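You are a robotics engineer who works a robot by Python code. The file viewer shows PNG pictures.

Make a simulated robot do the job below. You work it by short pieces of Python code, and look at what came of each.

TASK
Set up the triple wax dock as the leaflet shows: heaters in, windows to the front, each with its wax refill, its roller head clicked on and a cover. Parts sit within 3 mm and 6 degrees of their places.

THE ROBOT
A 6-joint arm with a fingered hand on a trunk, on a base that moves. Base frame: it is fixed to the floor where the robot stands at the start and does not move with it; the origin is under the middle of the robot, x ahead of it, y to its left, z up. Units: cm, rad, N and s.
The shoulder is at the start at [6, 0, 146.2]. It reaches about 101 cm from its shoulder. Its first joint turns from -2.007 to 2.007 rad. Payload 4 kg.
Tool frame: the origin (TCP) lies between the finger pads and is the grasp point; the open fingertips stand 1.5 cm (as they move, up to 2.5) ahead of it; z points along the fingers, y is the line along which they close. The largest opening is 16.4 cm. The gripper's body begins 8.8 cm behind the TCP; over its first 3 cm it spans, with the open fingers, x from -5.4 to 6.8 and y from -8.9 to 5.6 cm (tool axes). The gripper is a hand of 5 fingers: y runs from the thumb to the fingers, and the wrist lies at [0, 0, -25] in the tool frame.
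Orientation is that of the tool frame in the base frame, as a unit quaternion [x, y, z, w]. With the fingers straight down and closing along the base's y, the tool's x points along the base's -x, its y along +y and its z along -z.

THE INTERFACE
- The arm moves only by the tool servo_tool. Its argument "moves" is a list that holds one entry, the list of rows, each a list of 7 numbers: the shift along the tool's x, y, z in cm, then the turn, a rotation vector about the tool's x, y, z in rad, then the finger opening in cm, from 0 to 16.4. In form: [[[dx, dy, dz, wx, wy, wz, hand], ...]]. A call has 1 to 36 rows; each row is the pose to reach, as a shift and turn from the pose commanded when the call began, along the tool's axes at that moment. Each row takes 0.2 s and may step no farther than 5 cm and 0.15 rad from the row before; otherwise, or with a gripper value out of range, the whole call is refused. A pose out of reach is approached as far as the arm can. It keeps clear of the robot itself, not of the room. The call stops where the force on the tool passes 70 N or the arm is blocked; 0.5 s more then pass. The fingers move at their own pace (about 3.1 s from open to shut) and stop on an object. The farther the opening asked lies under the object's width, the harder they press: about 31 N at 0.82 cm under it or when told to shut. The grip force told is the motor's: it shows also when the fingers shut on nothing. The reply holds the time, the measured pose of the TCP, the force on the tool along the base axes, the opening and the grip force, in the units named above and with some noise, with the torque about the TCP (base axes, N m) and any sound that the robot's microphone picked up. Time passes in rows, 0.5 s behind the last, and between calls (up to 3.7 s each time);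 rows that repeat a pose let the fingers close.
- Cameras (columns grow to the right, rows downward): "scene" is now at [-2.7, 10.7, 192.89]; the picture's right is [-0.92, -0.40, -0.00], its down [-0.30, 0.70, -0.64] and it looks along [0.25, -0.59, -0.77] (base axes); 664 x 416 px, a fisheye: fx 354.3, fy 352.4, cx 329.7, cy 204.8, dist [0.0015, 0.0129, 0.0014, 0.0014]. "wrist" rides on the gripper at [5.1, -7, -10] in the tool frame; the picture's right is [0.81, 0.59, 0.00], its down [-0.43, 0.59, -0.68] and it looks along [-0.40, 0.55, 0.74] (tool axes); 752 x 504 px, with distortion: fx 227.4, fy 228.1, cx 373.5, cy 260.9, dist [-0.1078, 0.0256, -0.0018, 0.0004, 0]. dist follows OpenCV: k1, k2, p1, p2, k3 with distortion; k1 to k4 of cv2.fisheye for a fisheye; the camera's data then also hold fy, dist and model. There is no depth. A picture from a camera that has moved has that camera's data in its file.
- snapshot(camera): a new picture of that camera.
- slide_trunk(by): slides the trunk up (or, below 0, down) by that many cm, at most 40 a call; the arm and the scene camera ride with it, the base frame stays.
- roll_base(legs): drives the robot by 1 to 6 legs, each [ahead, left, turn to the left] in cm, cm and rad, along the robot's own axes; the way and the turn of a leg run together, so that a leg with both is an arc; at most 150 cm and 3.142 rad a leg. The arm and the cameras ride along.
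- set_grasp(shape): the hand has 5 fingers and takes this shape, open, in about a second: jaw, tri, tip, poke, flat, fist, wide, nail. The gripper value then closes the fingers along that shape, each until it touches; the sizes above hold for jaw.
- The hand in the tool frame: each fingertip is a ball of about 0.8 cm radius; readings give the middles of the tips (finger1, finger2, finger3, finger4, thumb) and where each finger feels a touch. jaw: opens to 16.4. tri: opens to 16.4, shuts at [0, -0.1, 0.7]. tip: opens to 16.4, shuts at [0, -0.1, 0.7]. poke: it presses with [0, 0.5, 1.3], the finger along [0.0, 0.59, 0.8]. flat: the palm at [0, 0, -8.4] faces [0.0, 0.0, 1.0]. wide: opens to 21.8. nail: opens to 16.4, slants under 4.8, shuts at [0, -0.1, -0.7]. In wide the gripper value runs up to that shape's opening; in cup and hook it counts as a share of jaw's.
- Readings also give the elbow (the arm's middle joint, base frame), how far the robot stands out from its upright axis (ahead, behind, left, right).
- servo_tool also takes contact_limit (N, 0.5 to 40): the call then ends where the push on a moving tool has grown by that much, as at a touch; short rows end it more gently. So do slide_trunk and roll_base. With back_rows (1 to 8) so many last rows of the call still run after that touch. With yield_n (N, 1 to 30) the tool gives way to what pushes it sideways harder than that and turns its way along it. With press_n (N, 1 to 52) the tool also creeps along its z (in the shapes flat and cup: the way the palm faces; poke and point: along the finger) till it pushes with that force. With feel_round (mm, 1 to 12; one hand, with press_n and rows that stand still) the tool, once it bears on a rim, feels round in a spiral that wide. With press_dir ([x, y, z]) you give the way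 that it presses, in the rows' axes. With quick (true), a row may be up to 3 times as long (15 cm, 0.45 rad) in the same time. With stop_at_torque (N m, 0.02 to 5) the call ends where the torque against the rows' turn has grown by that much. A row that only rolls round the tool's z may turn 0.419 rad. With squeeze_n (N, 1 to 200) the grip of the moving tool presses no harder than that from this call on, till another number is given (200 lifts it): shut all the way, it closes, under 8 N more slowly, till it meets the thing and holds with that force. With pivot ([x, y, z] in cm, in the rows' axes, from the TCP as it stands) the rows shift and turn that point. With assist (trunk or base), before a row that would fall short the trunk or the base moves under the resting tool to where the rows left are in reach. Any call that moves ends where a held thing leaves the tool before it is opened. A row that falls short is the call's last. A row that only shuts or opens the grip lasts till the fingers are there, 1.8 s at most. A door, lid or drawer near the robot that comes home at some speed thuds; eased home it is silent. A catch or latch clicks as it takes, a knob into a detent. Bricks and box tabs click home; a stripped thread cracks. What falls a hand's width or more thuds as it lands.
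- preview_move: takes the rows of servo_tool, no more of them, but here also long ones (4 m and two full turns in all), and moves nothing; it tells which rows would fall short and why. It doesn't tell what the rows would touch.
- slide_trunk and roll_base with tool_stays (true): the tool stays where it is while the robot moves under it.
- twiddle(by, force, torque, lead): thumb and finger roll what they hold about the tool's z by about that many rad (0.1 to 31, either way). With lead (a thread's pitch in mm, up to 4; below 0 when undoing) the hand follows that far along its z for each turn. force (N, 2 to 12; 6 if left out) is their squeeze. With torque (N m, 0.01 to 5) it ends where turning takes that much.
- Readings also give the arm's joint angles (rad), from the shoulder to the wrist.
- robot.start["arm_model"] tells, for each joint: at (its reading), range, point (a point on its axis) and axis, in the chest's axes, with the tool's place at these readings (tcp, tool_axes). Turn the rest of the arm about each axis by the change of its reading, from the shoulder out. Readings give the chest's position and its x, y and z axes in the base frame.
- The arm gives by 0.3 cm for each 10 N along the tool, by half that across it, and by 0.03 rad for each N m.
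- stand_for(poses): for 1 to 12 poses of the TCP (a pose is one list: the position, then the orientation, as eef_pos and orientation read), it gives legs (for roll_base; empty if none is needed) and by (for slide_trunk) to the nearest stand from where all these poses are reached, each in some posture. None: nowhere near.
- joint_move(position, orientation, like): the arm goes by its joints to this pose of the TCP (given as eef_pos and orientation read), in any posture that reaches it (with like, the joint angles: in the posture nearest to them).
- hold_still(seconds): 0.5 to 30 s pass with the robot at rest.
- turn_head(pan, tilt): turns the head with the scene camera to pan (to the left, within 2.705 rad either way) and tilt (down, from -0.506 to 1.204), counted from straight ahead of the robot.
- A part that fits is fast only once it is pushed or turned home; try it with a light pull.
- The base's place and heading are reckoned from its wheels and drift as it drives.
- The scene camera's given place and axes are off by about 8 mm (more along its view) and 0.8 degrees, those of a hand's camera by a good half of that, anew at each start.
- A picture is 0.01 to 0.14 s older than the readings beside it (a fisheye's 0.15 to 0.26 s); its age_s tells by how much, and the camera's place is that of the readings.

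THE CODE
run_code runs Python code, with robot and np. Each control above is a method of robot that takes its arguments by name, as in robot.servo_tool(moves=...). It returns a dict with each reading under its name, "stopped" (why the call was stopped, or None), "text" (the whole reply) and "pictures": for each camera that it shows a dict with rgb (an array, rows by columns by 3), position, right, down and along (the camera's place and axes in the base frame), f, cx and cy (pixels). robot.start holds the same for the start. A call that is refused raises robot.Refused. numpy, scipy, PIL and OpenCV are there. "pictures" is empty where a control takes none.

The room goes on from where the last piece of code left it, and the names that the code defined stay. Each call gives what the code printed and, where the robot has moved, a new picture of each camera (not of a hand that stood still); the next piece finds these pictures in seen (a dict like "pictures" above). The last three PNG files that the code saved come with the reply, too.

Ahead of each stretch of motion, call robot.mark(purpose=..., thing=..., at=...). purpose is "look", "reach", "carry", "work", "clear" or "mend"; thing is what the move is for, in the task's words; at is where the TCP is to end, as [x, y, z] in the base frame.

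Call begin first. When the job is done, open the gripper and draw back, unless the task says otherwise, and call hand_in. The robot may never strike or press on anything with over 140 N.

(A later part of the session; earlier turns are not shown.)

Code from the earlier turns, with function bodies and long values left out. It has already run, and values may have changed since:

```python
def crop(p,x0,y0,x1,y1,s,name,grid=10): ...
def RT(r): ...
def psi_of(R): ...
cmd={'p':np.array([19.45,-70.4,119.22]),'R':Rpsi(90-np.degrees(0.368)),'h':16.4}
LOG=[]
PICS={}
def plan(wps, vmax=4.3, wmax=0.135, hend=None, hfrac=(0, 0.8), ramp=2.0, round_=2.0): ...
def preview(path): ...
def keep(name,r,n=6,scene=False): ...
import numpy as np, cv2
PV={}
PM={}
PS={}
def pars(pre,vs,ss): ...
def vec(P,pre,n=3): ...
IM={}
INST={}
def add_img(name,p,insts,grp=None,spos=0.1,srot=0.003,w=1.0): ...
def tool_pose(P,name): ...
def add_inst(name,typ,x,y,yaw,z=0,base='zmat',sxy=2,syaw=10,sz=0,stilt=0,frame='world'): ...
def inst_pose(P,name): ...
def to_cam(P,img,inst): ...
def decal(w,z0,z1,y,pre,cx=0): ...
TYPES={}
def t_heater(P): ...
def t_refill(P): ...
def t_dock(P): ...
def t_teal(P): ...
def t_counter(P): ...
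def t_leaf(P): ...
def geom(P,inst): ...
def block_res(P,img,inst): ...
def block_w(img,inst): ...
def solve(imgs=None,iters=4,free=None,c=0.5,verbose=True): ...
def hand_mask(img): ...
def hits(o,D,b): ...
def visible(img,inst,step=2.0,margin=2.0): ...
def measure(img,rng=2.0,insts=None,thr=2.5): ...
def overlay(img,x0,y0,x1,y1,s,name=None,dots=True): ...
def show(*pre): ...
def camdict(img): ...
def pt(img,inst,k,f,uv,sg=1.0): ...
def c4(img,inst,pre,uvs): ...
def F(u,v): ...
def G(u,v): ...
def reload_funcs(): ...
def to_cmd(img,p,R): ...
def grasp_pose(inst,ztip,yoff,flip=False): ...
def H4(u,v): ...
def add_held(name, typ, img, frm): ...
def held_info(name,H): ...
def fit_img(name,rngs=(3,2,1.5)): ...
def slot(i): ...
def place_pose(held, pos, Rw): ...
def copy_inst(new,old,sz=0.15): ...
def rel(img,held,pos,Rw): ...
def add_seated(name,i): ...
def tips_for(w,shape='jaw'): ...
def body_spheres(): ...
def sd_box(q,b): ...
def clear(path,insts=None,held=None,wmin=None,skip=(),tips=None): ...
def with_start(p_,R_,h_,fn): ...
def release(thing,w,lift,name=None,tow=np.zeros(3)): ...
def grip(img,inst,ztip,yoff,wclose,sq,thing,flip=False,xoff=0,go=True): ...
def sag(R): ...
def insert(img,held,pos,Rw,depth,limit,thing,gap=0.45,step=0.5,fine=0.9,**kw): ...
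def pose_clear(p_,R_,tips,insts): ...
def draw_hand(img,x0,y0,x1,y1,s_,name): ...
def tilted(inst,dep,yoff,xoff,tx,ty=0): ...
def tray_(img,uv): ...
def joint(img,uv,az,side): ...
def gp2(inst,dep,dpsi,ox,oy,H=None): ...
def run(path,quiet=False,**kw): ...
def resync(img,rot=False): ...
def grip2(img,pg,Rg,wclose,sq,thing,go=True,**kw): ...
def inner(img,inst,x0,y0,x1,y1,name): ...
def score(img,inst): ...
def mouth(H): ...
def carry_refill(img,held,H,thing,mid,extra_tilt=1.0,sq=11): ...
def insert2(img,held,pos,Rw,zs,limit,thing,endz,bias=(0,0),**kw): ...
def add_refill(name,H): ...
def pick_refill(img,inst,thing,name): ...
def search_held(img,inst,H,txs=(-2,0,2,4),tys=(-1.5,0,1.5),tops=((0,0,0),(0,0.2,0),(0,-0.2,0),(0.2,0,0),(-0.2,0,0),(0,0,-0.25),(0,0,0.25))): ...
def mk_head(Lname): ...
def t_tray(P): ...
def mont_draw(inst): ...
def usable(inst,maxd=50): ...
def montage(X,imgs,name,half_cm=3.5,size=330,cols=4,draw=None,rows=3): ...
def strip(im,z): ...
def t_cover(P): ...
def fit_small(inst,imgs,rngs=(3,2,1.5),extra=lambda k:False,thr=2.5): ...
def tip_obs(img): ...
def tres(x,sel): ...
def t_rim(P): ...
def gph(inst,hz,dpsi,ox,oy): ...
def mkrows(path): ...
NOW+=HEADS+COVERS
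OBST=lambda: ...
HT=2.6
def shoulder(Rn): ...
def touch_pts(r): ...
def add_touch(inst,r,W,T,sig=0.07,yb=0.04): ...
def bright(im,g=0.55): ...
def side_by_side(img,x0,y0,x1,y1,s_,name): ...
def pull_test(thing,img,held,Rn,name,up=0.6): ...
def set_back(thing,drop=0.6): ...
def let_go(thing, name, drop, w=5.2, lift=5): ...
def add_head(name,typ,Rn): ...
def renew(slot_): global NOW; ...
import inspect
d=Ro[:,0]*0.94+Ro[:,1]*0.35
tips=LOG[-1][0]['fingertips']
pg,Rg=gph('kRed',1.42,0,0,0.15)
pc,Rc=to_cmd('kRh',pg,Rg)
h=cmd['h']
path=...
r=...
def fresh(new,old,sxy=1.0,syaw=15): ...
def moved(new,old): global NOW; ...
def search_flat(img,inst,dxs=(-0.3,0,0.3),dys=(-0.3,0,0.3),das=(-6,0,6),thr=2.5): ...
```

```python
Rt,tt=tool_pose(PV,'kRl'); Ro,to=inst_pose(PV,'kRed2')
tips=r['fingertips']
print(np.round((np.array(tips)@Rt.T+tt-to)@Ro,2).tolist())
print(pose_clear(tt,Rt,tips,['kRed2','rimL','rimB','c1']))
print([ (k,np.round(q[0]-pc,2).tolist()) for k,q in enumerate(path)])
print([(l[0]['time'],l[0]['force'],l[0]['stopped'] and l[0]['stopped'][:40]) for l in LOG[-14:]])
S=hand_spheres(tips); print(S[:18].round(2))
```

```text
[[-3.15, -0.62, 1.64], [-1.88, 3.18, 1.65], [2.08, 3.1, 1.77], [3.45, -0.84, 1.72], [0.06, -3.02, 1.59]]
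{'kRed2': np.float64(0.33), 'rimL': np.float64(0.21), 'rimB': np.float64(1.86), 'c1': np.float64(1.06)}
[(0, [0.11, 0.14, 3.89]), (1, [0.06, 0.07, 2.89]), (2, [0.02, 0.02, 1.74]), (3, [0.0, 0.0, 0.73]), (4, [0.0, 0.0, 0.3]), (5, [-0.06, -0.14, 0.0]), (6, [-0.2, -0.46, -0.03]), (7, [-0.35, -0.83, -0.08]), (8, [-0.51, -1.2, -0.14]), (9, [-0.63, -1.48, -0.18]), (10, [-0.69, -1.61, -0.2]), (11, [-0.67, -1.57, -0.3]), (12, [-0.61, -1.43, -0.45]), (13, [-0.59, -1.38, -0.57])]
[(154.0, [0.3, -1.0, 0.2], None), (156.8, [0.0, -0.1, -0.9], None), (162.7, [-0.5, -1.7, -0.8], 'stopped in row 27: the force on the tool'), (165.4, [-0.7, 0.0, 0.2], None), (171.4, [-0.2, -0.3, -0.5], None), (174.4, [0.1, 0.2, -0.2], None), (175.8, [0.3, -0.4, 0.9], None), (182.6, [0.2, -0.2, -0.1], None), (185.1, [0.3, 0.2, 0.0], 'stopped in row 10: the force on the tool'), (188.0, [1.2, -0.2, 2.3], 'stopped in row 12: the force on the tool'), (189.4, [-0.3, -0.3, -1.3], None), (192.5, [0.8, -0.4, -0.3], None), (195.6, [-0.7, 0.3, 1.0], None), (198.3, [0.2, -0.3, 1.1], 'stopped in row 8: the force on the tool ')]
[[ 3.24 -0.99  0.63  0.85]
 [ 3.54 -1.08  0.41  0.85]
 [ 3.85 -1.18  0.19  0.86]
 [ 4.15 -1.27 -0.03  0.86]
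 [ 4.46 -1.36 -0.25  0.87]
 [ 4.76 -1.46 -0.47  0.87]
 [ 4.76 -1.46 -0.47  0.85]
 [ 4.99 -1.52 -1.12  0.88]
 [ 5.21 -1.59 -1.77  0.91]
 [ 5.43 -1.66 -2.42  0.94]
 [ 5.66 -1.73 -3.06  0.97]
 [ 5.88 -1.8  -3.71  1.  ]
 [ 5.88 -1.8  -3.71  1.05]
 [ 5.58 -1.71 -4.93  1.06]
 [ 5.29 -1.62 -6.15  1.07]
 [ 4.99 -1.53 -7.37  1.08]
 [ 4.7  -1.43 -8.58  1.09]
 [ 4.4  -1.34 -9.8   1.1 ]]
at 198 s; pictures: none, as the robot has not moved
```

```python
resync('kRl')
p0=cmd['p'].copy(); Rc=cmd['R']; h=cmd['h']
offs=[(0.15,-0.08),(0.3,-0.1),(0.55,-0.05),(0.85,0.02),(1.15,0.08),(1.4,0.13),(1.55,0.15),(1.55,0.15),(1.4,0.1),(1.25,-0.15),(1.2,-0.45),(1.2,-0.65)]
path=[(p0+d*a_+[0,0,z],Rc,h) for a_,z in offs]
clear(path,OBST(),tips=tips,skip=('kRed2',))
robot.mark(purpose='reach',thing='red roller head',at=path[-1][0].tolist())
r=run(path,contact_limit=4); p=keep('kRl2',r)
crop(p,300,170,460,330,6,'a.png');
```

```text
clearance {'rimL': (0.02, 11, 0), 'tray': (0.02, 11), 'c1': (0.61, 11, 4), 'rimB': (1.05, 11, 2), 'c2': (3.56, 11, 3)}
{'stopped': "stopped in row 2: the force on the tool changed by as much as was asked; the commanded pose now lies on the row's line, as far along as the tool got", 'time': 199.3, 'eef_pos': [76.49, -48.28, 88.8], 'force': [-0.4, -0.5, 3.7], 'wrist_torque': [0.09, -0.03, -0.01], 'width': 5.29, 'finger_force': 0.0}
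 psi -43.59 zaxis [ 0.009 -0.001 -1.   ]  cmd [ 76.49 -48.28  88.8 ] psi -43.37 j [0.072, 1.124, 0.0, 1.684, 0.014, 0.325, 0.309]
  fingertips: [[3.18, -1.02, 0.63], [1.99, 2.82, 0.65], [-1.97, 2.77, 0.53], [-3.37, -1.16, 0.55], [0.01, -3.36, 0.66]]
  touch: [[2.99, -1.14, 1.57], -, -, -, -]
  joints allow a turn about the tool's z of: [2.618, -3.316]
  stopped in row 2: the force on the tool changed by as much as was asked; the commanded pose now lies on the row's line, as far along as the tool got
kRl2 cam in tool (reading) [ 5.228 -7.076 -9.999]  (cmd) [ 5.199 -7.195 -9.927]
at 199 s; pictures: scene, wrist, a.png
```

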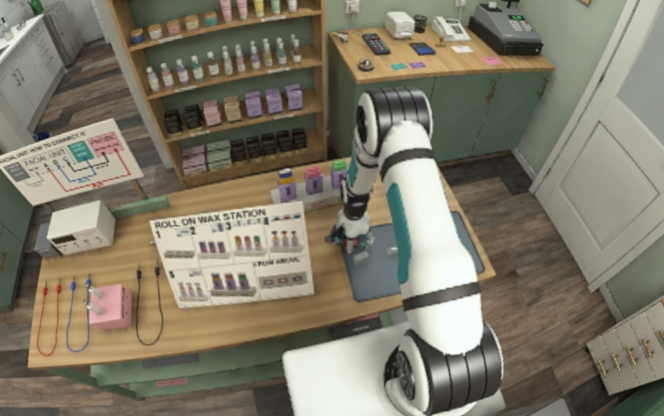

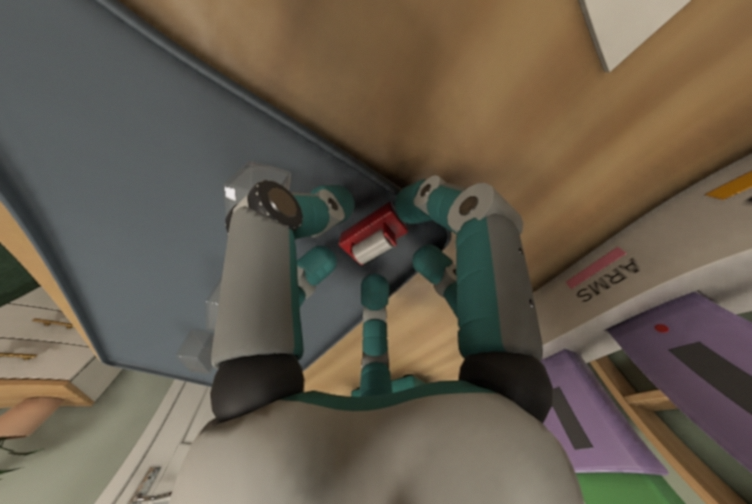

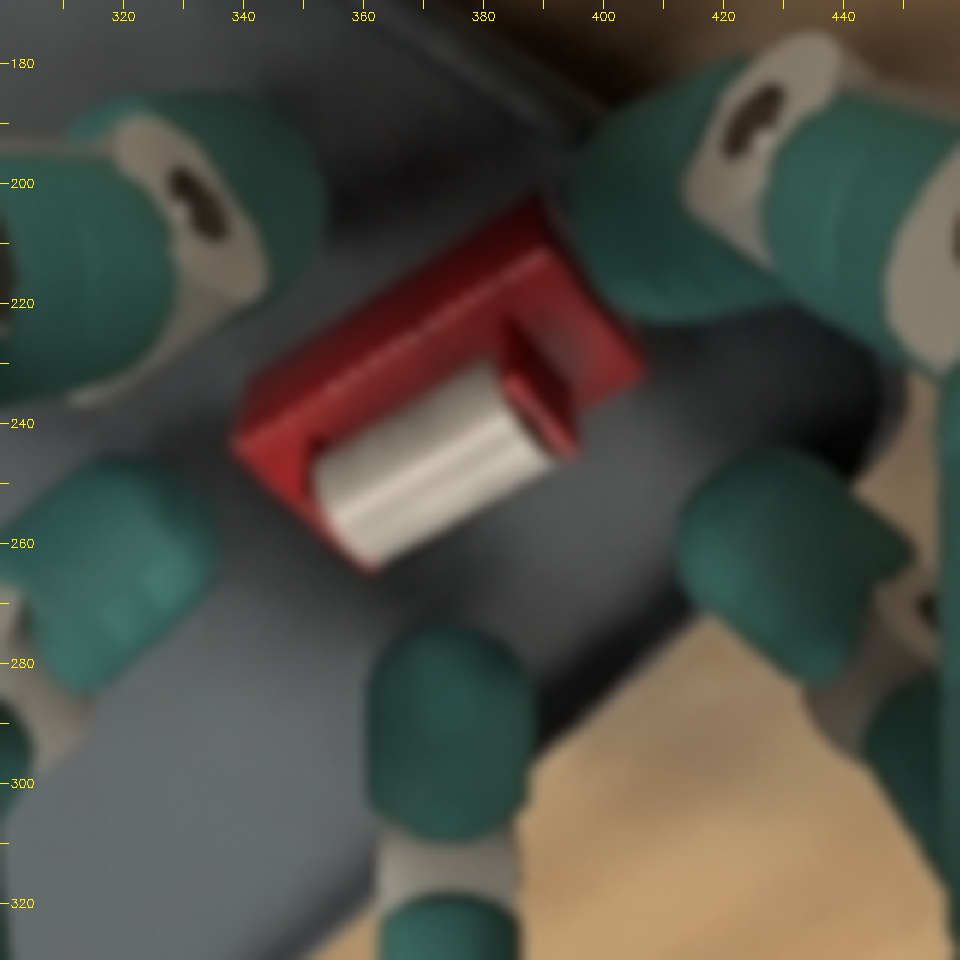

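```python
print(TYPES['rim'] if not callable(TYPES['rim']) else 'callable')
print(geom(PV,'rimL')[1], [k for k in PV if 'rim' in k.lower()][:20])
```

```text
callable
[(0, 0.15, 60, 0.3, 0, 0.58)] ['rho_rim', 'rimB.0', 'rimB.1', 'rimB.2', 'rimB.3', 'rimB.4', 'rimB.5', 'rimL.0', 'rimL.1', 'rimL.2', 'rimL.3', 'rimL.4', 'rimL.5']
at 199 s; pictures: none, as the robot has not moved
```

```python
def t_rim(P): return {},[(0,0.15,60,0.3,0,0.80)]
TYPES['rim']=t_rim
Rt,tt=tool_pose(PV,'kRl'); p0=cmd['p'].copy()   # commanded = reading now
off=tt-np.array(PICS['kRl']['r']['eef_pos']); print('fit minus reading',off)
p0=p0+off; cmd['p']=p0.copy(); Rc=cmd['R']; h=cmd['h']
offs=[(0.05,0.12),(0.25,0.16),(0.55,0.16),(0.9,0.17),(1.25,0.18),(1.6,0.19),(1.9,0.2),(1.95,0.2),(1.8,0.2),(1.55,0.05),(1.45,-0.3),(1.45,-0.55),(1.45,-0.65)]
path=[(p0+d*a_+[0,0,z],Rc,h) for a_,z in offs]
clear(path,OBST(),tips=tips,skip=('kRed2',))
robot.mark(purpose='reach',thing='red roller head',at=path[-1][0].tolist())
r=run(path,contact_limit=5); p=keep('kRl3',r)
crop(p,300,170,460,330,6,'a.png');
```

```text
fit minus reading [ 0.003  0.078 -0.037]
clearance {'rimL': (-0.03, 12, 0), 'tray': (0.01, 12), 'c1': (0.58, 12, 4), 'rimB': (0.86, 12, 2), 'c2': (3.31, 7, 3)}
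{'stopped': None, 'time': 202.4, 'eef_pos': [75.87, -49.54, 88.01], 'force': [0.2, 0.1, 1.5], 'wrist_torque': [0.04, 0.04, 0.01], 'width': 5.35, 'finger_force': 0.0}
 psi -43.59 zaxis [ 0.007 -0.001 -1.   ]  cmd [ 75.922 -49.54   88.113] psi -43.37 j [0.101, 1.145, 0.0, 1.667, 0.007, 0.321, 0.288]
  fingertips: [[3.26, -1.12, 0.62], [1.99, 2.82, 0.65], [-1.97, 2.77, 0.53], [-3.37, -1.16, 0.55], [0.01, -3.36, 0.66]]
  touch: [-, -, -, -, [-0.1, -3.63, 1.61]]
  joints allow a turn about the tool's z of: [2.618, -3.316]
kRl3 cam in tool (reading) [ 5.226 -6.892 -9.971]  (cmd) [ 5.179 -7.041 -9.795]
at 202 s; pictures: scene, wrist, a.png
```

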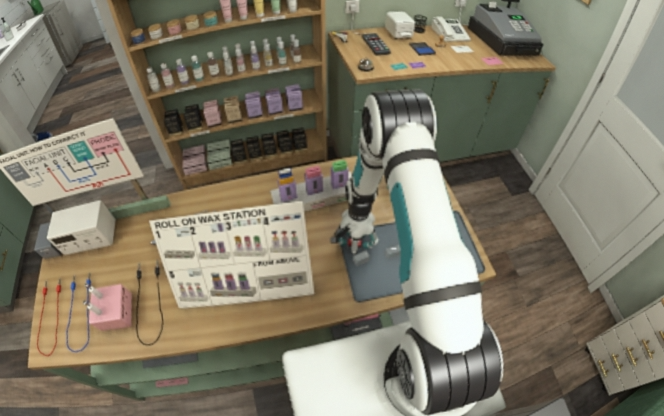

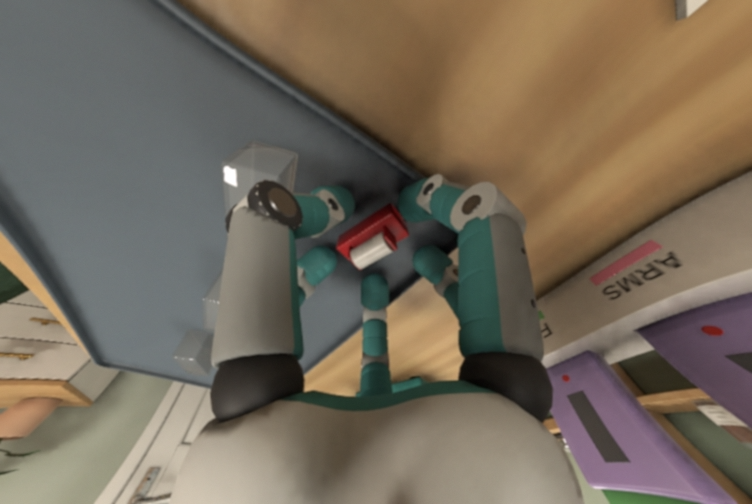

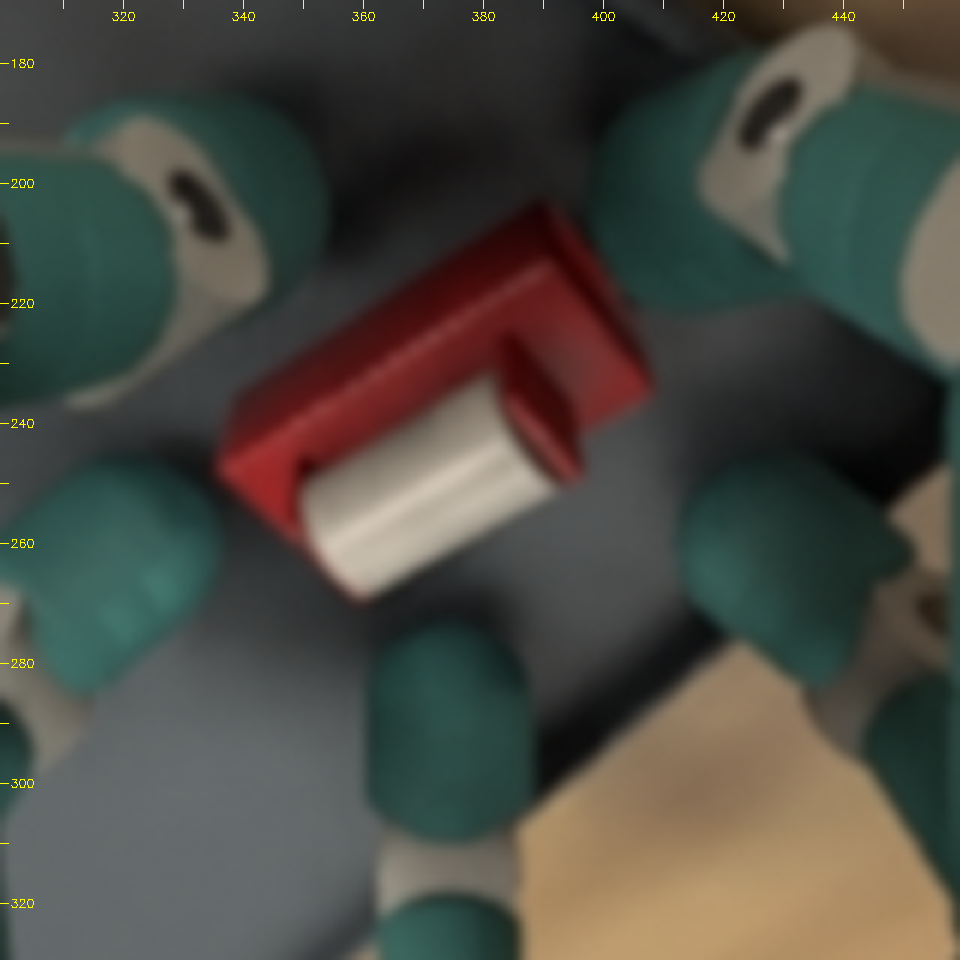

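```python
moved('kRed3','kRed2'); PV['kRed3.0']+=d[0]*1.45; PV['kRed3.1']+=d[1]*1.45
add_img('kRl3',PICS['kRl3'],[i for i in NOW])
search_flat('kRl3','kRed3',das=(-4,0,4))
fit_img('kRl3',(2,1.5)); show('kRed3')
Rt,tt=tool_pose(PV,'kRl3'); Ro,to=inst_pose(PV,'kRed3'); print(tt, (tt-to)@Ro, psi_of(Rt))
print(np.round((np.array(r['fingertips'])@Rt.T+tt-to)@Ro,2).tolist())
side_by_side('kRl3',300,170,460,330,5,'a.png')
print([k for k in INST if INST[k]['typ']=='headB']); 
for k in INST:
    if INST[k]['typ']=='headB' and INST[k]['frame']=='tool': held_info(k,HT)
```

```text
[(81, [75.64, -48.9, 0.0, -43.61, 0.0, 0.0]), (79, [75.64, -48.91, 0.0, -43.07, 0.0, 0.0]), (76, [75.65, -48.91, 0.0, -44.0, 0.0, 0.0])]
kRed3.0=75.602(0.03) kRed3.1=-48.952(0.03) kRed3.3=-43.426(0.47)
[ 75.92  -49.576  87.993] [0.235 0.661 1.497] -43.64472137777874
[[-3.03, -0.44, 0.88], [-1.75, 3.49, 0.87], [2.21, 3.43, 0.97], [3.6, -0.51, 0.93], [0.21, -2.7, 0.82]]
['kBlue', 'kB_1', 'kB_2', 'kB_3', 'kB_4', 'KL']
kB_1 bottom [-0.065 -0.001  1.437] top [-0.025 -0.388 -1.134] yaw -0.75 tilt x 8.58 y -0.76 sd [np.float64(0.04), np.float64(0.07), np.float64(0.07), np.float64(0.76), np.float64(1.32), np.float64(0.77)]
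kB_2 bottom [ 0.009 -0.07   1.422] top [-0.009 -0.469 -1.147] yaw 0.31 tilt x 8.82 y 0.35 sd [np.float64(0.04), np.float64(0.04), np.float64(0.06), np.float64(0.81), np.float64(0.87), np.float64(0.72)]
kB_3 bottom [-0.024 -0.029  1.471] top [-0.059 -0.426 -1.099] yaw -0.07 tilt x 8.79 y 0.78 sd [np.float64(0.04), np.float64(0.05), np.float64(0.06), np.float64(0.83), np.float64(0.91), np.float64(0.73)]
kB_4 bottom [-0.016 -0.068  1.419] top [-0.03  -0.388 -1.161] yaw -0.37 tilt x 7.07 y 0.36 sd [np.float64(0.04), np.float64(0.06), np.float64(0.07), np.float64(1.01), np.float64(0.9), np.float64(0.71)]
at 202 s; pictures: a.png
```

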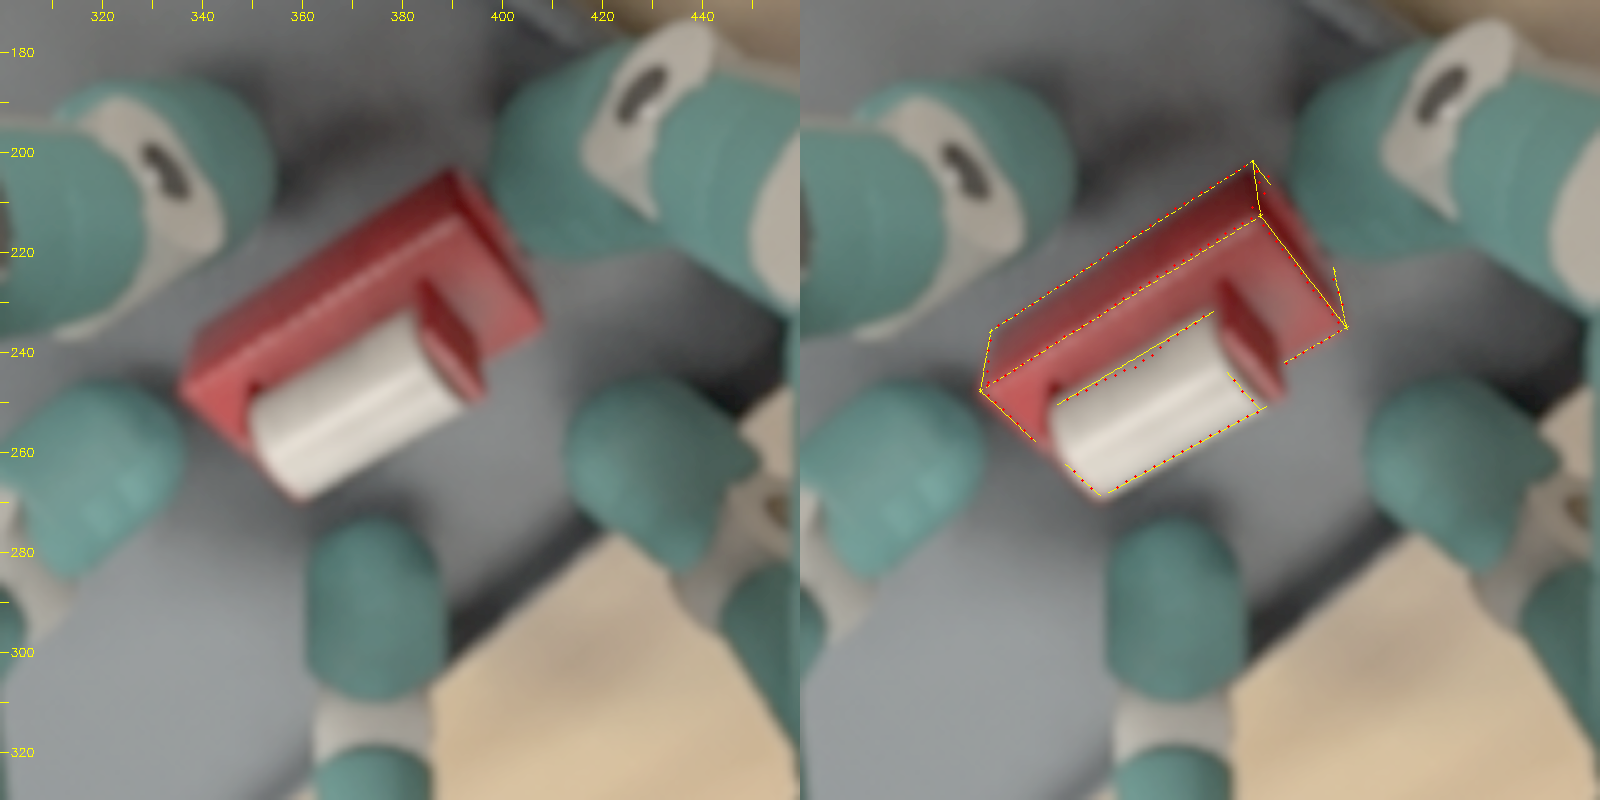

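```python
pg=to+Ro@np.array([0.03,0.3,1.55]); pc=cmd['p']+(pg-tt); Rc=cmd['R']
path=[((cmd['p']+pc)/2+[0,0,0.03],Rc,4.9),(pc,Rc,4.6),(pc,Rc,4.6),(pc,Rc,1.3)]
robot.mark(purpose='reach',thing='red roller head',at=pg.tolist())
r=run(path,squeeze_n=6); p=keep('kRg',r)
crop(p,310,180,440,310,7,'a.png');
```

```text
{'stopped': 'stopped in row 3: the held thing left the tool; the commanded pose is now the measured one', 'time': 203.5, 'eef_pos': [75.86, -49.27, 87.93], 'force': [0.2, -1.0, -0.3], 'wrist_torque': [-0.01, -0.01, -0.02], 'width': 4.52, 'finger_force': 6.0}
 psi -43.59 zaxis [ 0.007 -0.001 -1.   ]  cmd [ 75.86 -49.27  87.93] psi -43.37 j [0.094, 1.141, 0.0, 1.677, 0.005, 0.314, 0.293]
  fingertips: [[2.62, -0.79, 0.49], [1.35, 1.77, 0.22], [-1.29, 1.8, 0.35], [-2.64, -0.74, 0.55], [0.05, -2.46, 0.41]]
  touch: [[1.92, -0.86, 0.37], -, -, [-2.16, -0.83, 0.52], -]
  joints allow a turn about the tool's z of: [2.618, -3.316]
  stopped in row 3: the held thing left the tool; the commanded pose is now the measured one
kRg cam in tool (reading) [  5.256  -6.962 -10.032]  (cmd) [ 5.245 -7.074 -9.958]
at 203 s; pictures: scene, wrist, a.png
```

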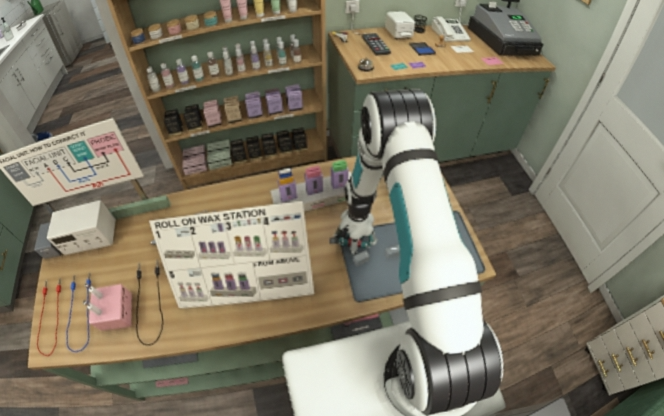

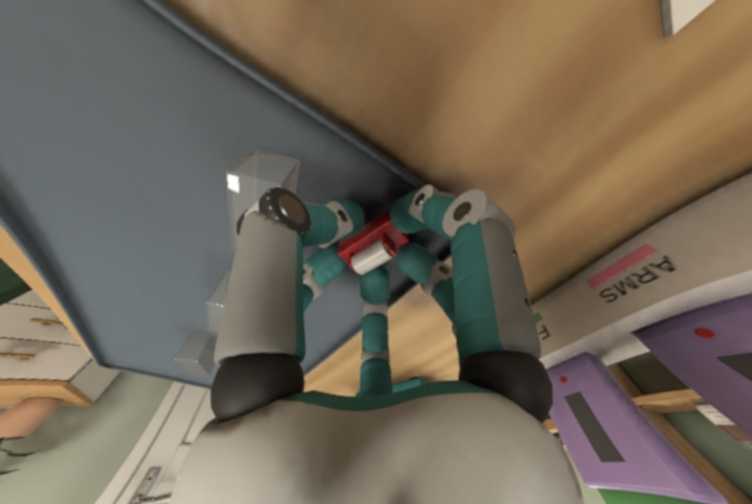

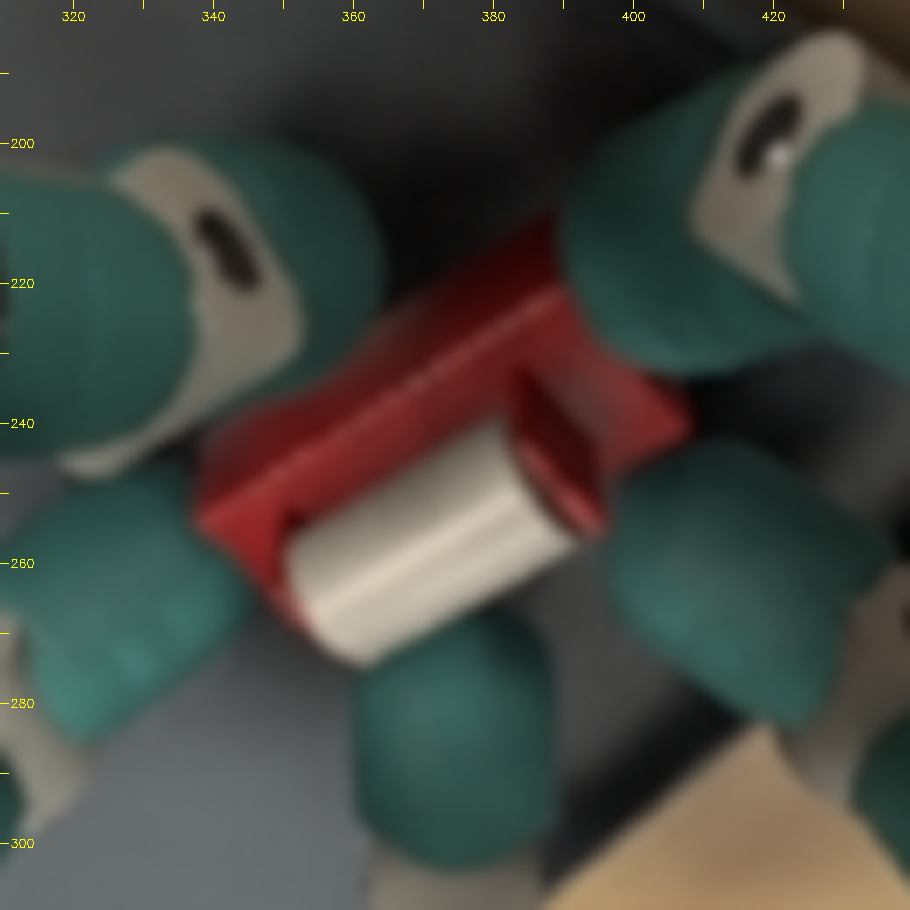

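```python
for l in LOG[-16:]:
    q=l[0]; print(q['time'],q['eef_pos'],'h',round(float(l[1]['h']),2),q['width'],q['finger_force'],q['fingertips'],[s for s in q['text'].split('\n') if s.startswith('touch')])
```

```text
156.8 [95.83, -57.87, 111.51] h 2.2 3.06 9.4 [[2.72, -0.96, 0.74], [1.19, 1.52, 0.62], [-1.18, 1.58, 0.5], [-2.76, -0.97, 0.8], [0.0, -2.03, 0.52]] ['touch: [[2.17, -0.92, 0.72], [1.12, 0.98, 0.59], [-1.12, 0.99, 0.45], [-2.42, -0.88, 0.78], [0.09, -1.43, 0.48]]']
162.7 [95.98, -57.5, 100.74] h 2.2 3.05 10.0 [[2.72, -0.96, 0.74], [1.19, 1.52, 0.62], [-1.18, 1.58, 0.5], [-2.76, -0.97, 0.8], [0.0, -2.03, 0.52]] ['touch: [[2.28, -0.89, 0.66], [1.11, 1.02, 0.62], [-1.11, 1.05, 0.5], [-2.44, -0.9, 0.77], [-0.01, -1.5, 0.51]]']
165.4 [95.91, -57.6, 105.44] h 5.8 5.86 0.0 [[3.57, -1.13, 0.75], [2.03, 3.09, 0.72], [-2.2, 3.01, 0.71], [-3.61, -1.1, 0.6], [-0.01, -3.68, 0.62]] []
171.4 [59.37, -73.98, 93.24] h 5.6 5.69 0.1 [[3.55, -1.15, 0.71], [2.12, 2.84, 0.74], [-2.11, 2.96, 0.75], [-3.49, -1.17, 0.66], [0.01, -3.61, 0.62]] []
174.4 [59.26, -74.0, 87.99] h 5.6 5.69 0.1 [[3.55, -1.15, 0.71], [2.12, 2.84, 0.74], [-2.11, 2.96, 0.75], [-3.49, -1.17, 0.66], [0.01, -3.61, 0.62]] []
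175.8 [59.27, -74.01, 88.02] h 1.3 3.36 6.0 [[2.63, -0.77, 0.77], [0.97, 1.44, 0.27], [-0.91, 1.39, 0.34], [-2.66, -0.77, 0.69], [0.01, -1.85, 0.47]] ['touch: [[2.07, -0.8, 0.76], [0.97, 0.78, 0.34], [-0.98, 0.83, 0.61], [-2.01, -0.78, 0.81], -]']
182.6 [101.48, -40.52, 104.92] h 1.0 3.21 10.4 [[2.63, -0.77, 0.77], [1.02, 1.32, 0.27], [-0.88, 1.3, 0.28], [-2.66, -0.77, 0.69], [0.0, -1.84, 0.45]] ['touch: [[2.12, -0.77, 0.78], [1.04, 0.68, 0.59], [-0.97, 0.77, 0.6], [-2.0, -0.86, 0.66], [-0.06, -1.26, 0.4]]']
185.1 [101.2, -40.38, 103.4] h 1.0 3.21 9.8 [[2.63, -0.77, 0.77], [1.02, 1.32, 0.27], [-1.02, 1.27, 0.4], [-2.66, -0.77, 0.69], [0.0, -1.84, 0.45]] ['touch: [[1.99, -0.82, 0.67], [1.09, 0.68, 0.71], [-1.05, 0.68, 0.6], [-2.06, -0.8, 0.72], [0.03, -1.21, 0.43]]']
188.0 [101.38, -40.46, 102.94] h 1.0 3.29 15.1 [[2.49, -0.81, 0.78], [0.86, 1.26, 0.28], [-0.84, 1.35, 0.27], [-2.54, -0.72, 0.71], [0.04, -1.72, 0.32]] ['touch: [[2.16, -0.75, 0.69], [0.99, 0.68, 0.8], [-1.01, 0.71, 0.73], [-2.03, -0.76, 0.68], [-0.02, -1.24, 0.26]]']
189.4 [101.19, -40.4, 103.33] h 1.0 3.28 15.1 [[2.6, -0.74, 0.71], [0.86, 1.26, 0.28], [-0.84, 1.35, 0.27], [-2.54, -0.72, 0.71], [0.04, -1.72, 0.32]] ['touch: [[2.11, -0.76, 0.74], [0.94, 0.67, 0.89], [-1.02, 0.73, 0.82], [-2.1, -0.86, 0.72], [-0.07, -1.18, 0.44]]']
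192.5 [101.08, -40.4, 107.8] h 5.2 5.22 0.0 [[3.23, -1.09, 0.51], [1.99, 2.82, 0.65], [-1.97, 2.77, 0.53], [-3.37, -1.16, 0.55], [0.0, -3.31, 0.71]] []
195.6 [76.5, -47.81, 92.96] h 5.3 5.28 0.0 [[3.23, -1.09, 0.51], [1.99, 2.82, 0.65], [-1.97, 2.77, 0.53], [-3.37, -1.16, 0.55], [0.01, -3.36, 0.66]] []
198.3 [76.46, -48.26, 88.81] h 5.3 5.3 0.0 [[3.24, -0.99, 0.63], [1.99, 2.82, 0.65], [-1.97, 2.77, 0.53], [-3.37, -1.16, 0.55], [0.01, -3.36, 0.66]] []
199.3 [76.49, -48.28, 88.8] h 5.3 5.29 0.0 [[3.18, -1.02, 0.63], [1.99, 2.82, 0.65], [-1.97, 2.77, 0.53], [-3.37, -1.16, 0.55], [0.01, -3.36, 0.66]] ['touch: [[2.99, -1.14, 1.57], -, -, -, -]']
202.4 [75.87, -49.54, 88.01] h 5.3 5.35 0.0 [[3.26, -1.12, 0.62], [1.99, 2.82, 0.65], [-1.97, 2.77, 0.53], [-3.37, -1.16, 0.55], [0.01, -3.36, 0.66]] ['touch: [-, -, -, -, [-0.1, -3.63, 1.61]]']
203.5 [75.86, -49.27, 87.93] h 4.9 4.52 6.0 [[2.62, -0.79, 0.49], [1.35, 1.77, 0.22], [-1.29, 1.8, 0.35], [-2.64, -0.74, 0.55], [0.05, -2.46, 0.41]] ['touch: [[1.92, -0.86, 0.37], -, -, [-2.16, -0.83, 0.52], -]']
at 203 s; pictures: none, as the robot has not moved
```

```python
pc=cmd['p']+np.array([0,0,0.04]); Rc=cmd['R']
Rm,tm=RT(r)
# the commanded pose is now the measured one: take its orientation too
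cmd['R']=Rm; Rc=Rm
r=run([(pc,Rc,1.3),(pc,Rc,1.3),(pc,Rc,1.3)],squeeze_n=6); p=keep('kRg2',r)
crop(p,310,180,440,310,7,'a.png');
```

```text
{'stopped': None, 'time': 205.0, 'eef_pos': [75.87, -49.27, 87.93], 'force': [-0.2, -0.5, -0.9], 'wrist_torque': [-0.02, 0.02, 0.0], 'width': 2.67, 'finger_force': 5.8}
 psi -43.59 zaxis [ 0.007 -0.001 -1.   ]  cmd [ 75.86 -49.27  87.97] psi -43.59 j [0.094, 1.141, 0.0, 1.677, 0.005, 0.314, 0.293]
  mean force: [0.26, -0.31, -0.26]
  fingertips: [[2.6, -0.83, 0.56], [0.92, 1.29, 0.53], [-0.82, 1.26, 0.62], [-2.72, -0.79, 0.52], [-0.01, -1.9, 0.63]]
  touch: [[2.04, -0.79, 0.61], [0.84, 0.64, 0.59], [-0.92, 0.72, 0.64], [-2.07, -0.82, 0.53], [0.03, -1.19, 0.6]]
  joints allow a turn about the tool's z of: [2.618, -3.316]
kRg2 cam in tool (reading) [  5.249  -6.969 -10.022]  (cmd) [ 5.256 -6.962 -9.982]
at 205 s; pictures: scene, wrist, a.png
```

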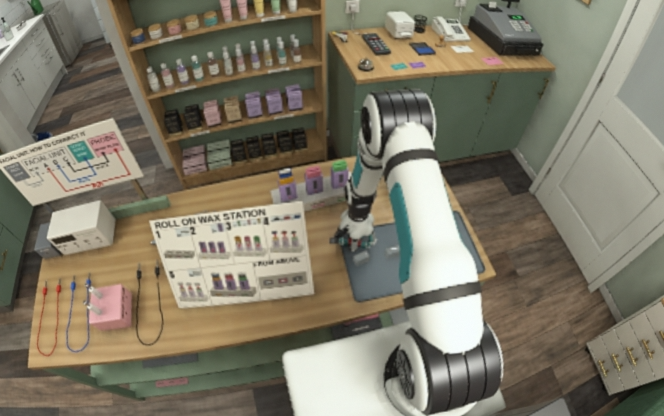

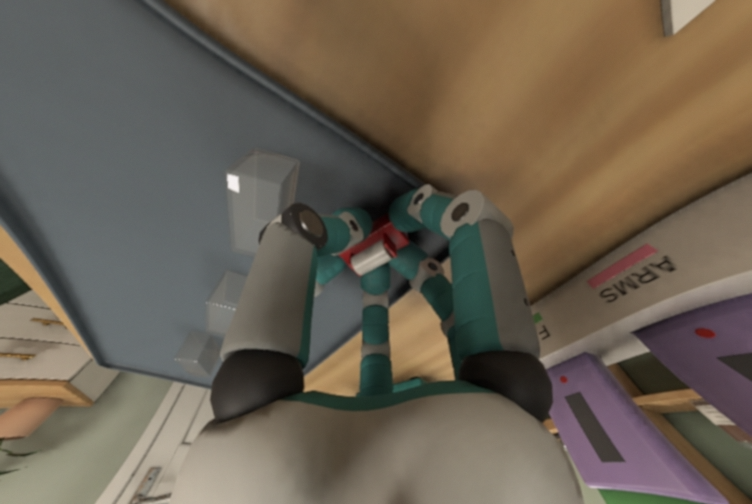

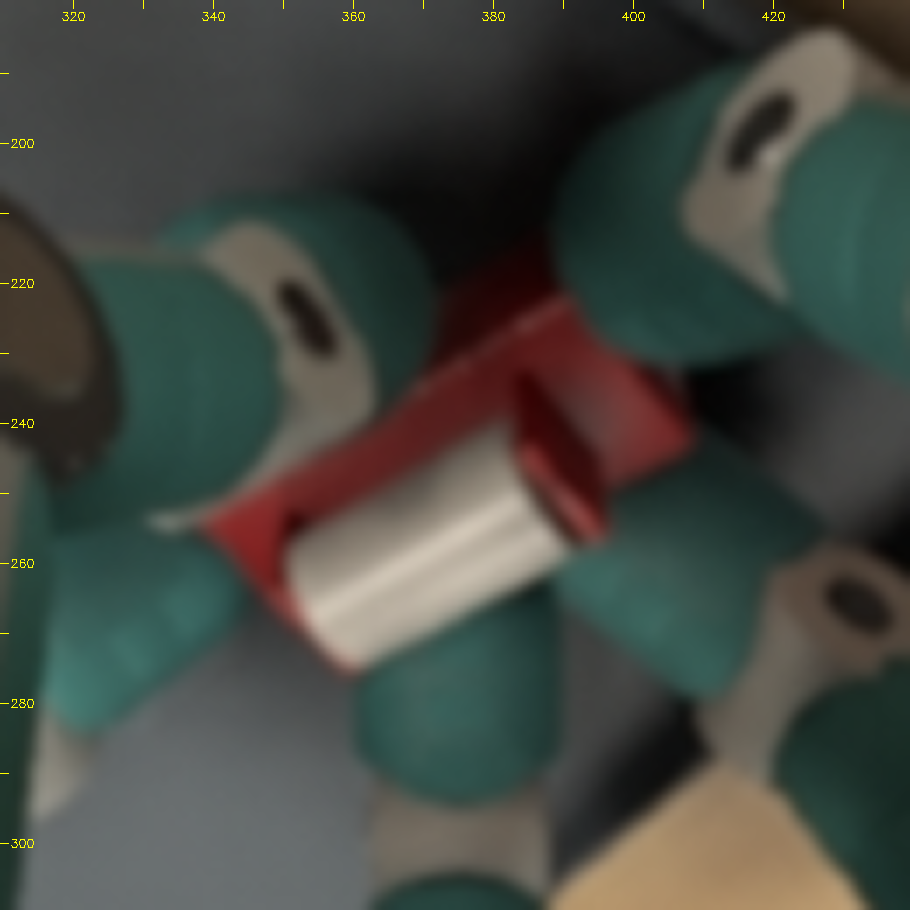

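```python
NOW.remove('kRed3')
add_img('kRg2',PICS['kRg2'],[i for i in NOW]); fit_img('kRg2',(2,1.5))
add_held('kR_1','headR','kRg2','kRed3'); IM['kRg2']['insts'].append('kR_1'); add_touch('kR_1',r,'kW','kT')
held_info('kR_1',HT)
fit_small('kR_1',['kRg2'],rngs=(2,1.5,1.5)); solve(iters=2,verbose=False); held_info('kR_1',HT)
side_by_side('kRg2',310,180,440,310,6,'a.png')
pos,Rw=shoulder('RM'); print(pos,Rw); ph,Rh=place_pose('kR_1',pos,Rw); print(ph,Rh,psi_of(Rh))
print([k for k in IM][-16:])
```

```text
kR_1 bottom [ 0.021 -0.394  1.478] top [ 0.021 -0.394 -1.122] yaw 0.28 tilt x 0.00 y 0.00 sd [0, 0, 0, 0, 0, 0]
kR_1 bottom [-0.069 -0.167  1.518] top [-0.08  -0.237 -1.081] yaw 0.50 tilt x 1.56 y 0.23 sd [np.float64(0.04), np.float64(0.05), np.float64(0.06), np.float64(0.92), np.float64(1.16), np.float64(0.76)]
[ 98.426 -48.965 101.432] [[-0.314  0.949 -0.004]
 [-0.949 -0.314  0.006]
 [ 0.005  0.005  1.   ]]
[ 98.641 -48.951 102.945] [[ 0.323  0.946 -0.023]
 [ 0.946 -0.323 -0.001]
 [-0.009 -0.022 -1.   ]] -18.833730344530586
['rGg', 'rGp', 'rGs', 'RGr', 'kBh', 'kBd', 'kBg', 'kBp', 'kBs', 'kBc', 'kBt', 'KBr', 'kRh', 'kRl', 'kRl3', 'kRg2']
at 205 s; pictures: a.png
```

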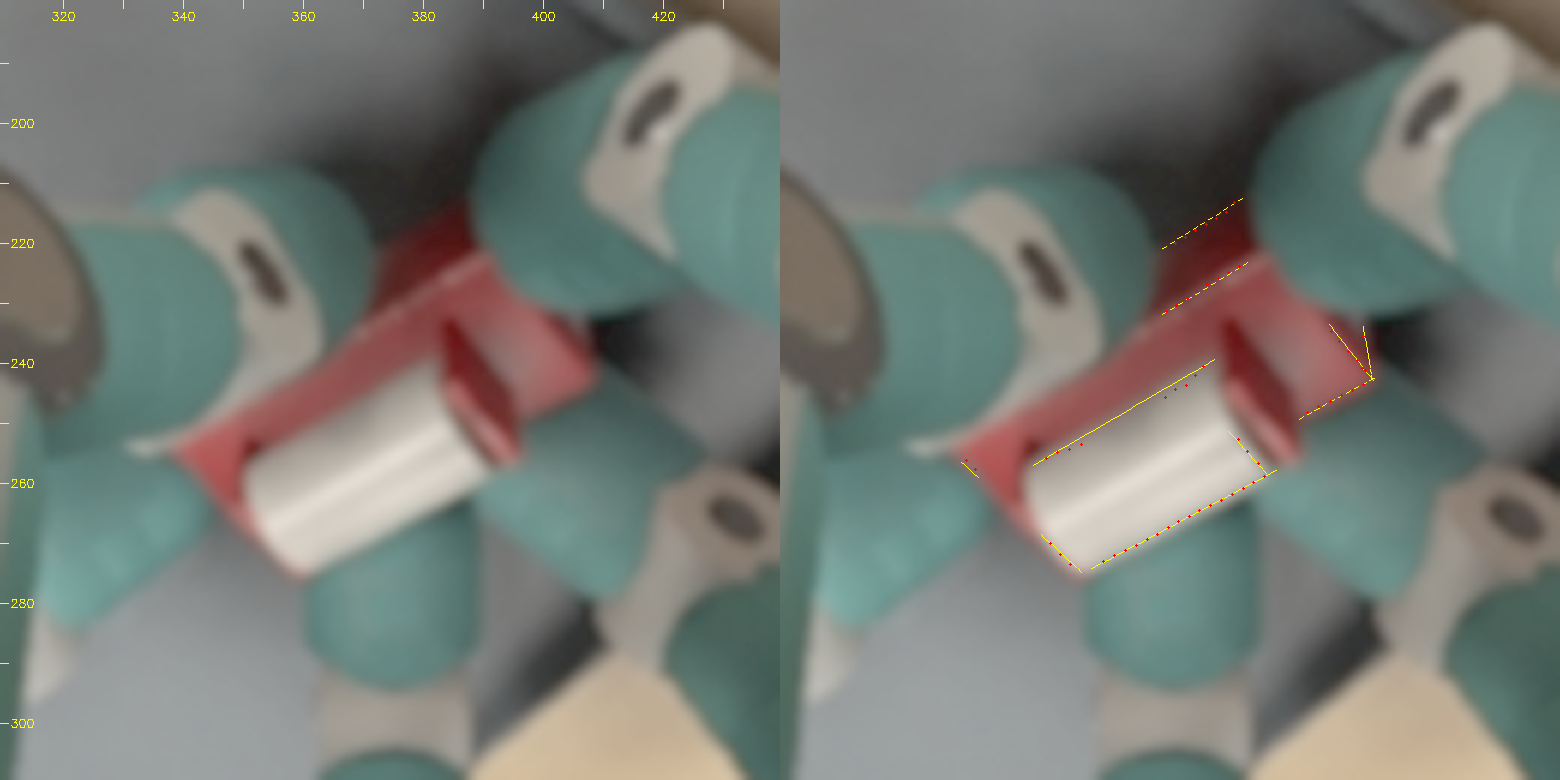

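```python
def carry_head(held,Rn,thing,name,hover=2.0,h=1.0,sq=10,via=None,go=True):
    pos,Rw=shoulder(Rn); ph,Rh=place_pose(held,pos,Rw); p0=cmd['p']; R0=cmd['R']
    pe=ph+Rw[:,2]*hover; Re=sag(Rh); dirn=(pe-p0)*[1,1,0]; dirn/=np.linalg.norm(dirn)
    pec=pe+np.array([0,0,0.15])
    wps=[(p0+[0,0,5],R0)]+(via or [])+[(pec+[0,0,3.0]-dirn*9,Re),(pec+[0,0,2.5]-dirn*1.0,Re),(pec,Re)]
    path=plan(wps,vmax=3.6,hend=h,hfrac=(0,0.1))
    clear(path,OBST(),held=held,tips=LOG[-1][0]['fingertips'])
    if not preview(path) or not go: return None
    robot.mark(purpose='carry',thing=thing,at=pe.tolist())
    r=run(path,squeeze_n=sq); keep(name,r); return r
r=carry_head('kR_1','RM','red roller head','kRp',go=False)
```

```text
clearance {'tray': (0.29, 0), 'rimL': (0.48, 0, 0), 'RM': (1.4, 11, 6), 'c1': (1.46, 0, 4), 'rimB': (2.18, 0, 2), 'KL': (2.33, 11, 0), 'leaf': (3.15, 5, 5), 'RLx': (3.69, 11, 0), 'RR': (3.82, 11, 3)}
12 rows: every row is in reach
fingertips at the last pose, as now bent (base frame): [[98.7, -46.2, 104.5], [100.1, -48.5, 104.5], [99.6, -50.2, 104.5], [97.0, -51.2, 104.7], [96.9, -48.3, 104.6]]
at 205 s; pictures: scene, wrist
```

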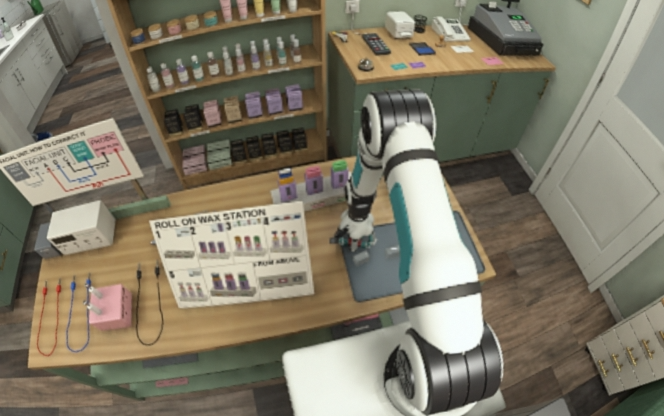

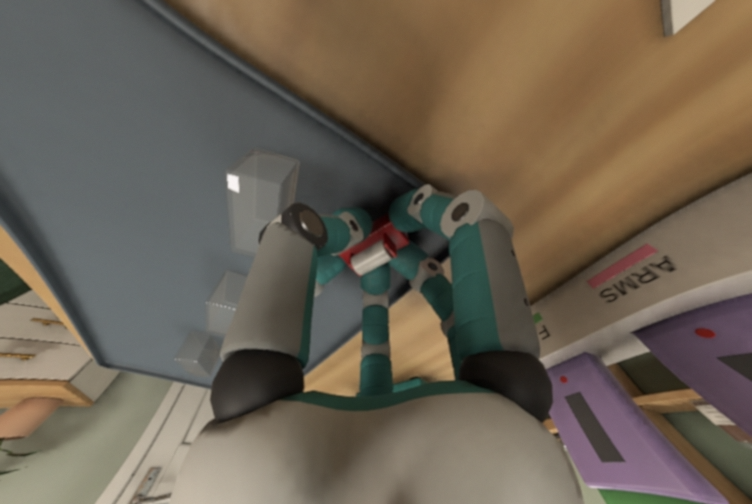

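```python
r=carry_head('kR_1','RM','red roller head','kRp')
def held_fit(new,old,img,r,rngs=(2,1.5,1.5),thr=2.5):
    add_img(img,PICS[img],list(NOW)); fit_img(img,(3,2,1.5))
    copy_inst(new,old); IM[img]['insts'].append(new); add_touch(new,r,'kW','kT')
    fit_small(new,[img],rngs=rngs,thr=thr); solve(iters=2,verbose=False); held_info(new,HT)
held_fit('kR_2','kR_1','kRp',r)
pos,Rw=shoulder('RM'); print(pos); rel('kRp','kR_2',pos,Rw)
side_by_side('kRp',310,160,440,310,6,'a.png')
```

```text
clearance {'tray': (0.29, 0), 'rimL': (0.48, 0, 0), 'RM': (1.4, 11, 6), 'c1': (1.46, 0, 4), 'rimB': (2.18, 0, 2), 'KL': (2.33, 11, 0), 'leaf': (3.15, 5, 5), 'RLx': (3.69, 11, 0), 'RR': (3.82, 11, 3)}
12 rows: every row is in reach
fingertips at the last pose, as now bent (base frame): [[98.7, -46.2, 104.5], [100.1, -48.5, 104.5], [99.6, -50.2, 104.5], [97.0, -51.2, 104.7], [96.9, -48.3, 104.6]]
{'stopped': None, 'time': 207.9, 'eef_pos': [98.83, -49.02, 105.16], 'force': [-0.5, -0.6, -0.3], 'wrist_torque': [-0.01, -0.02, 0.01], 'width': 2.59, 'finger_force': 10.7}
 psi -18.90 zaxis [-0.018 -0.006 -1.   ]  cmd [ 98.634 -48.939 105.094] psi -18.83 j [-0.056, 1.25, 0.0, 0.827, -0.01, 1.079, 0.024]
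  fingertips: [[2.6, -0.83, 0.56], [0.94, 1.17, 0.57], [-0.89, 1.17, 0.5], [-2.61, -0.77, 0.5], [-0.01, -1.9, 0.63]]
  touch: [[2.0, -0.79, 0.55], [0.88, 0.78, 0.58], [-0.96, 0.68, 0.54], [-2.15, -0.81, 0.5], [0.02, -1.2, 0.57]]
  joints allow a turn about the tool's z of: [2.967, -2.967]
kRp cam in tool (reading) [ 5.226 -6.947 -9.893]  (cmd) [ 5.247 -6.714 -9.959]
kR_2 bottom [-0.045 -0.205  1.538] top [-0.079 -0.225 -1.062] yaw -1.09 tilt x 0.42 y 0.75 sd [np.float64(0.04), np.float64(0.05), np.float64(0.06), np.float64(0.94), np.float64(1.1), np.float64(0.83)]
[ 98.422 -48.973 101.442]
held underside vs target: offset [-0.188  0.166  2.067] turn deg [-0.813  0.324 -1.64 ]
at 208 s; pictures: scene, wrist, a.png
```

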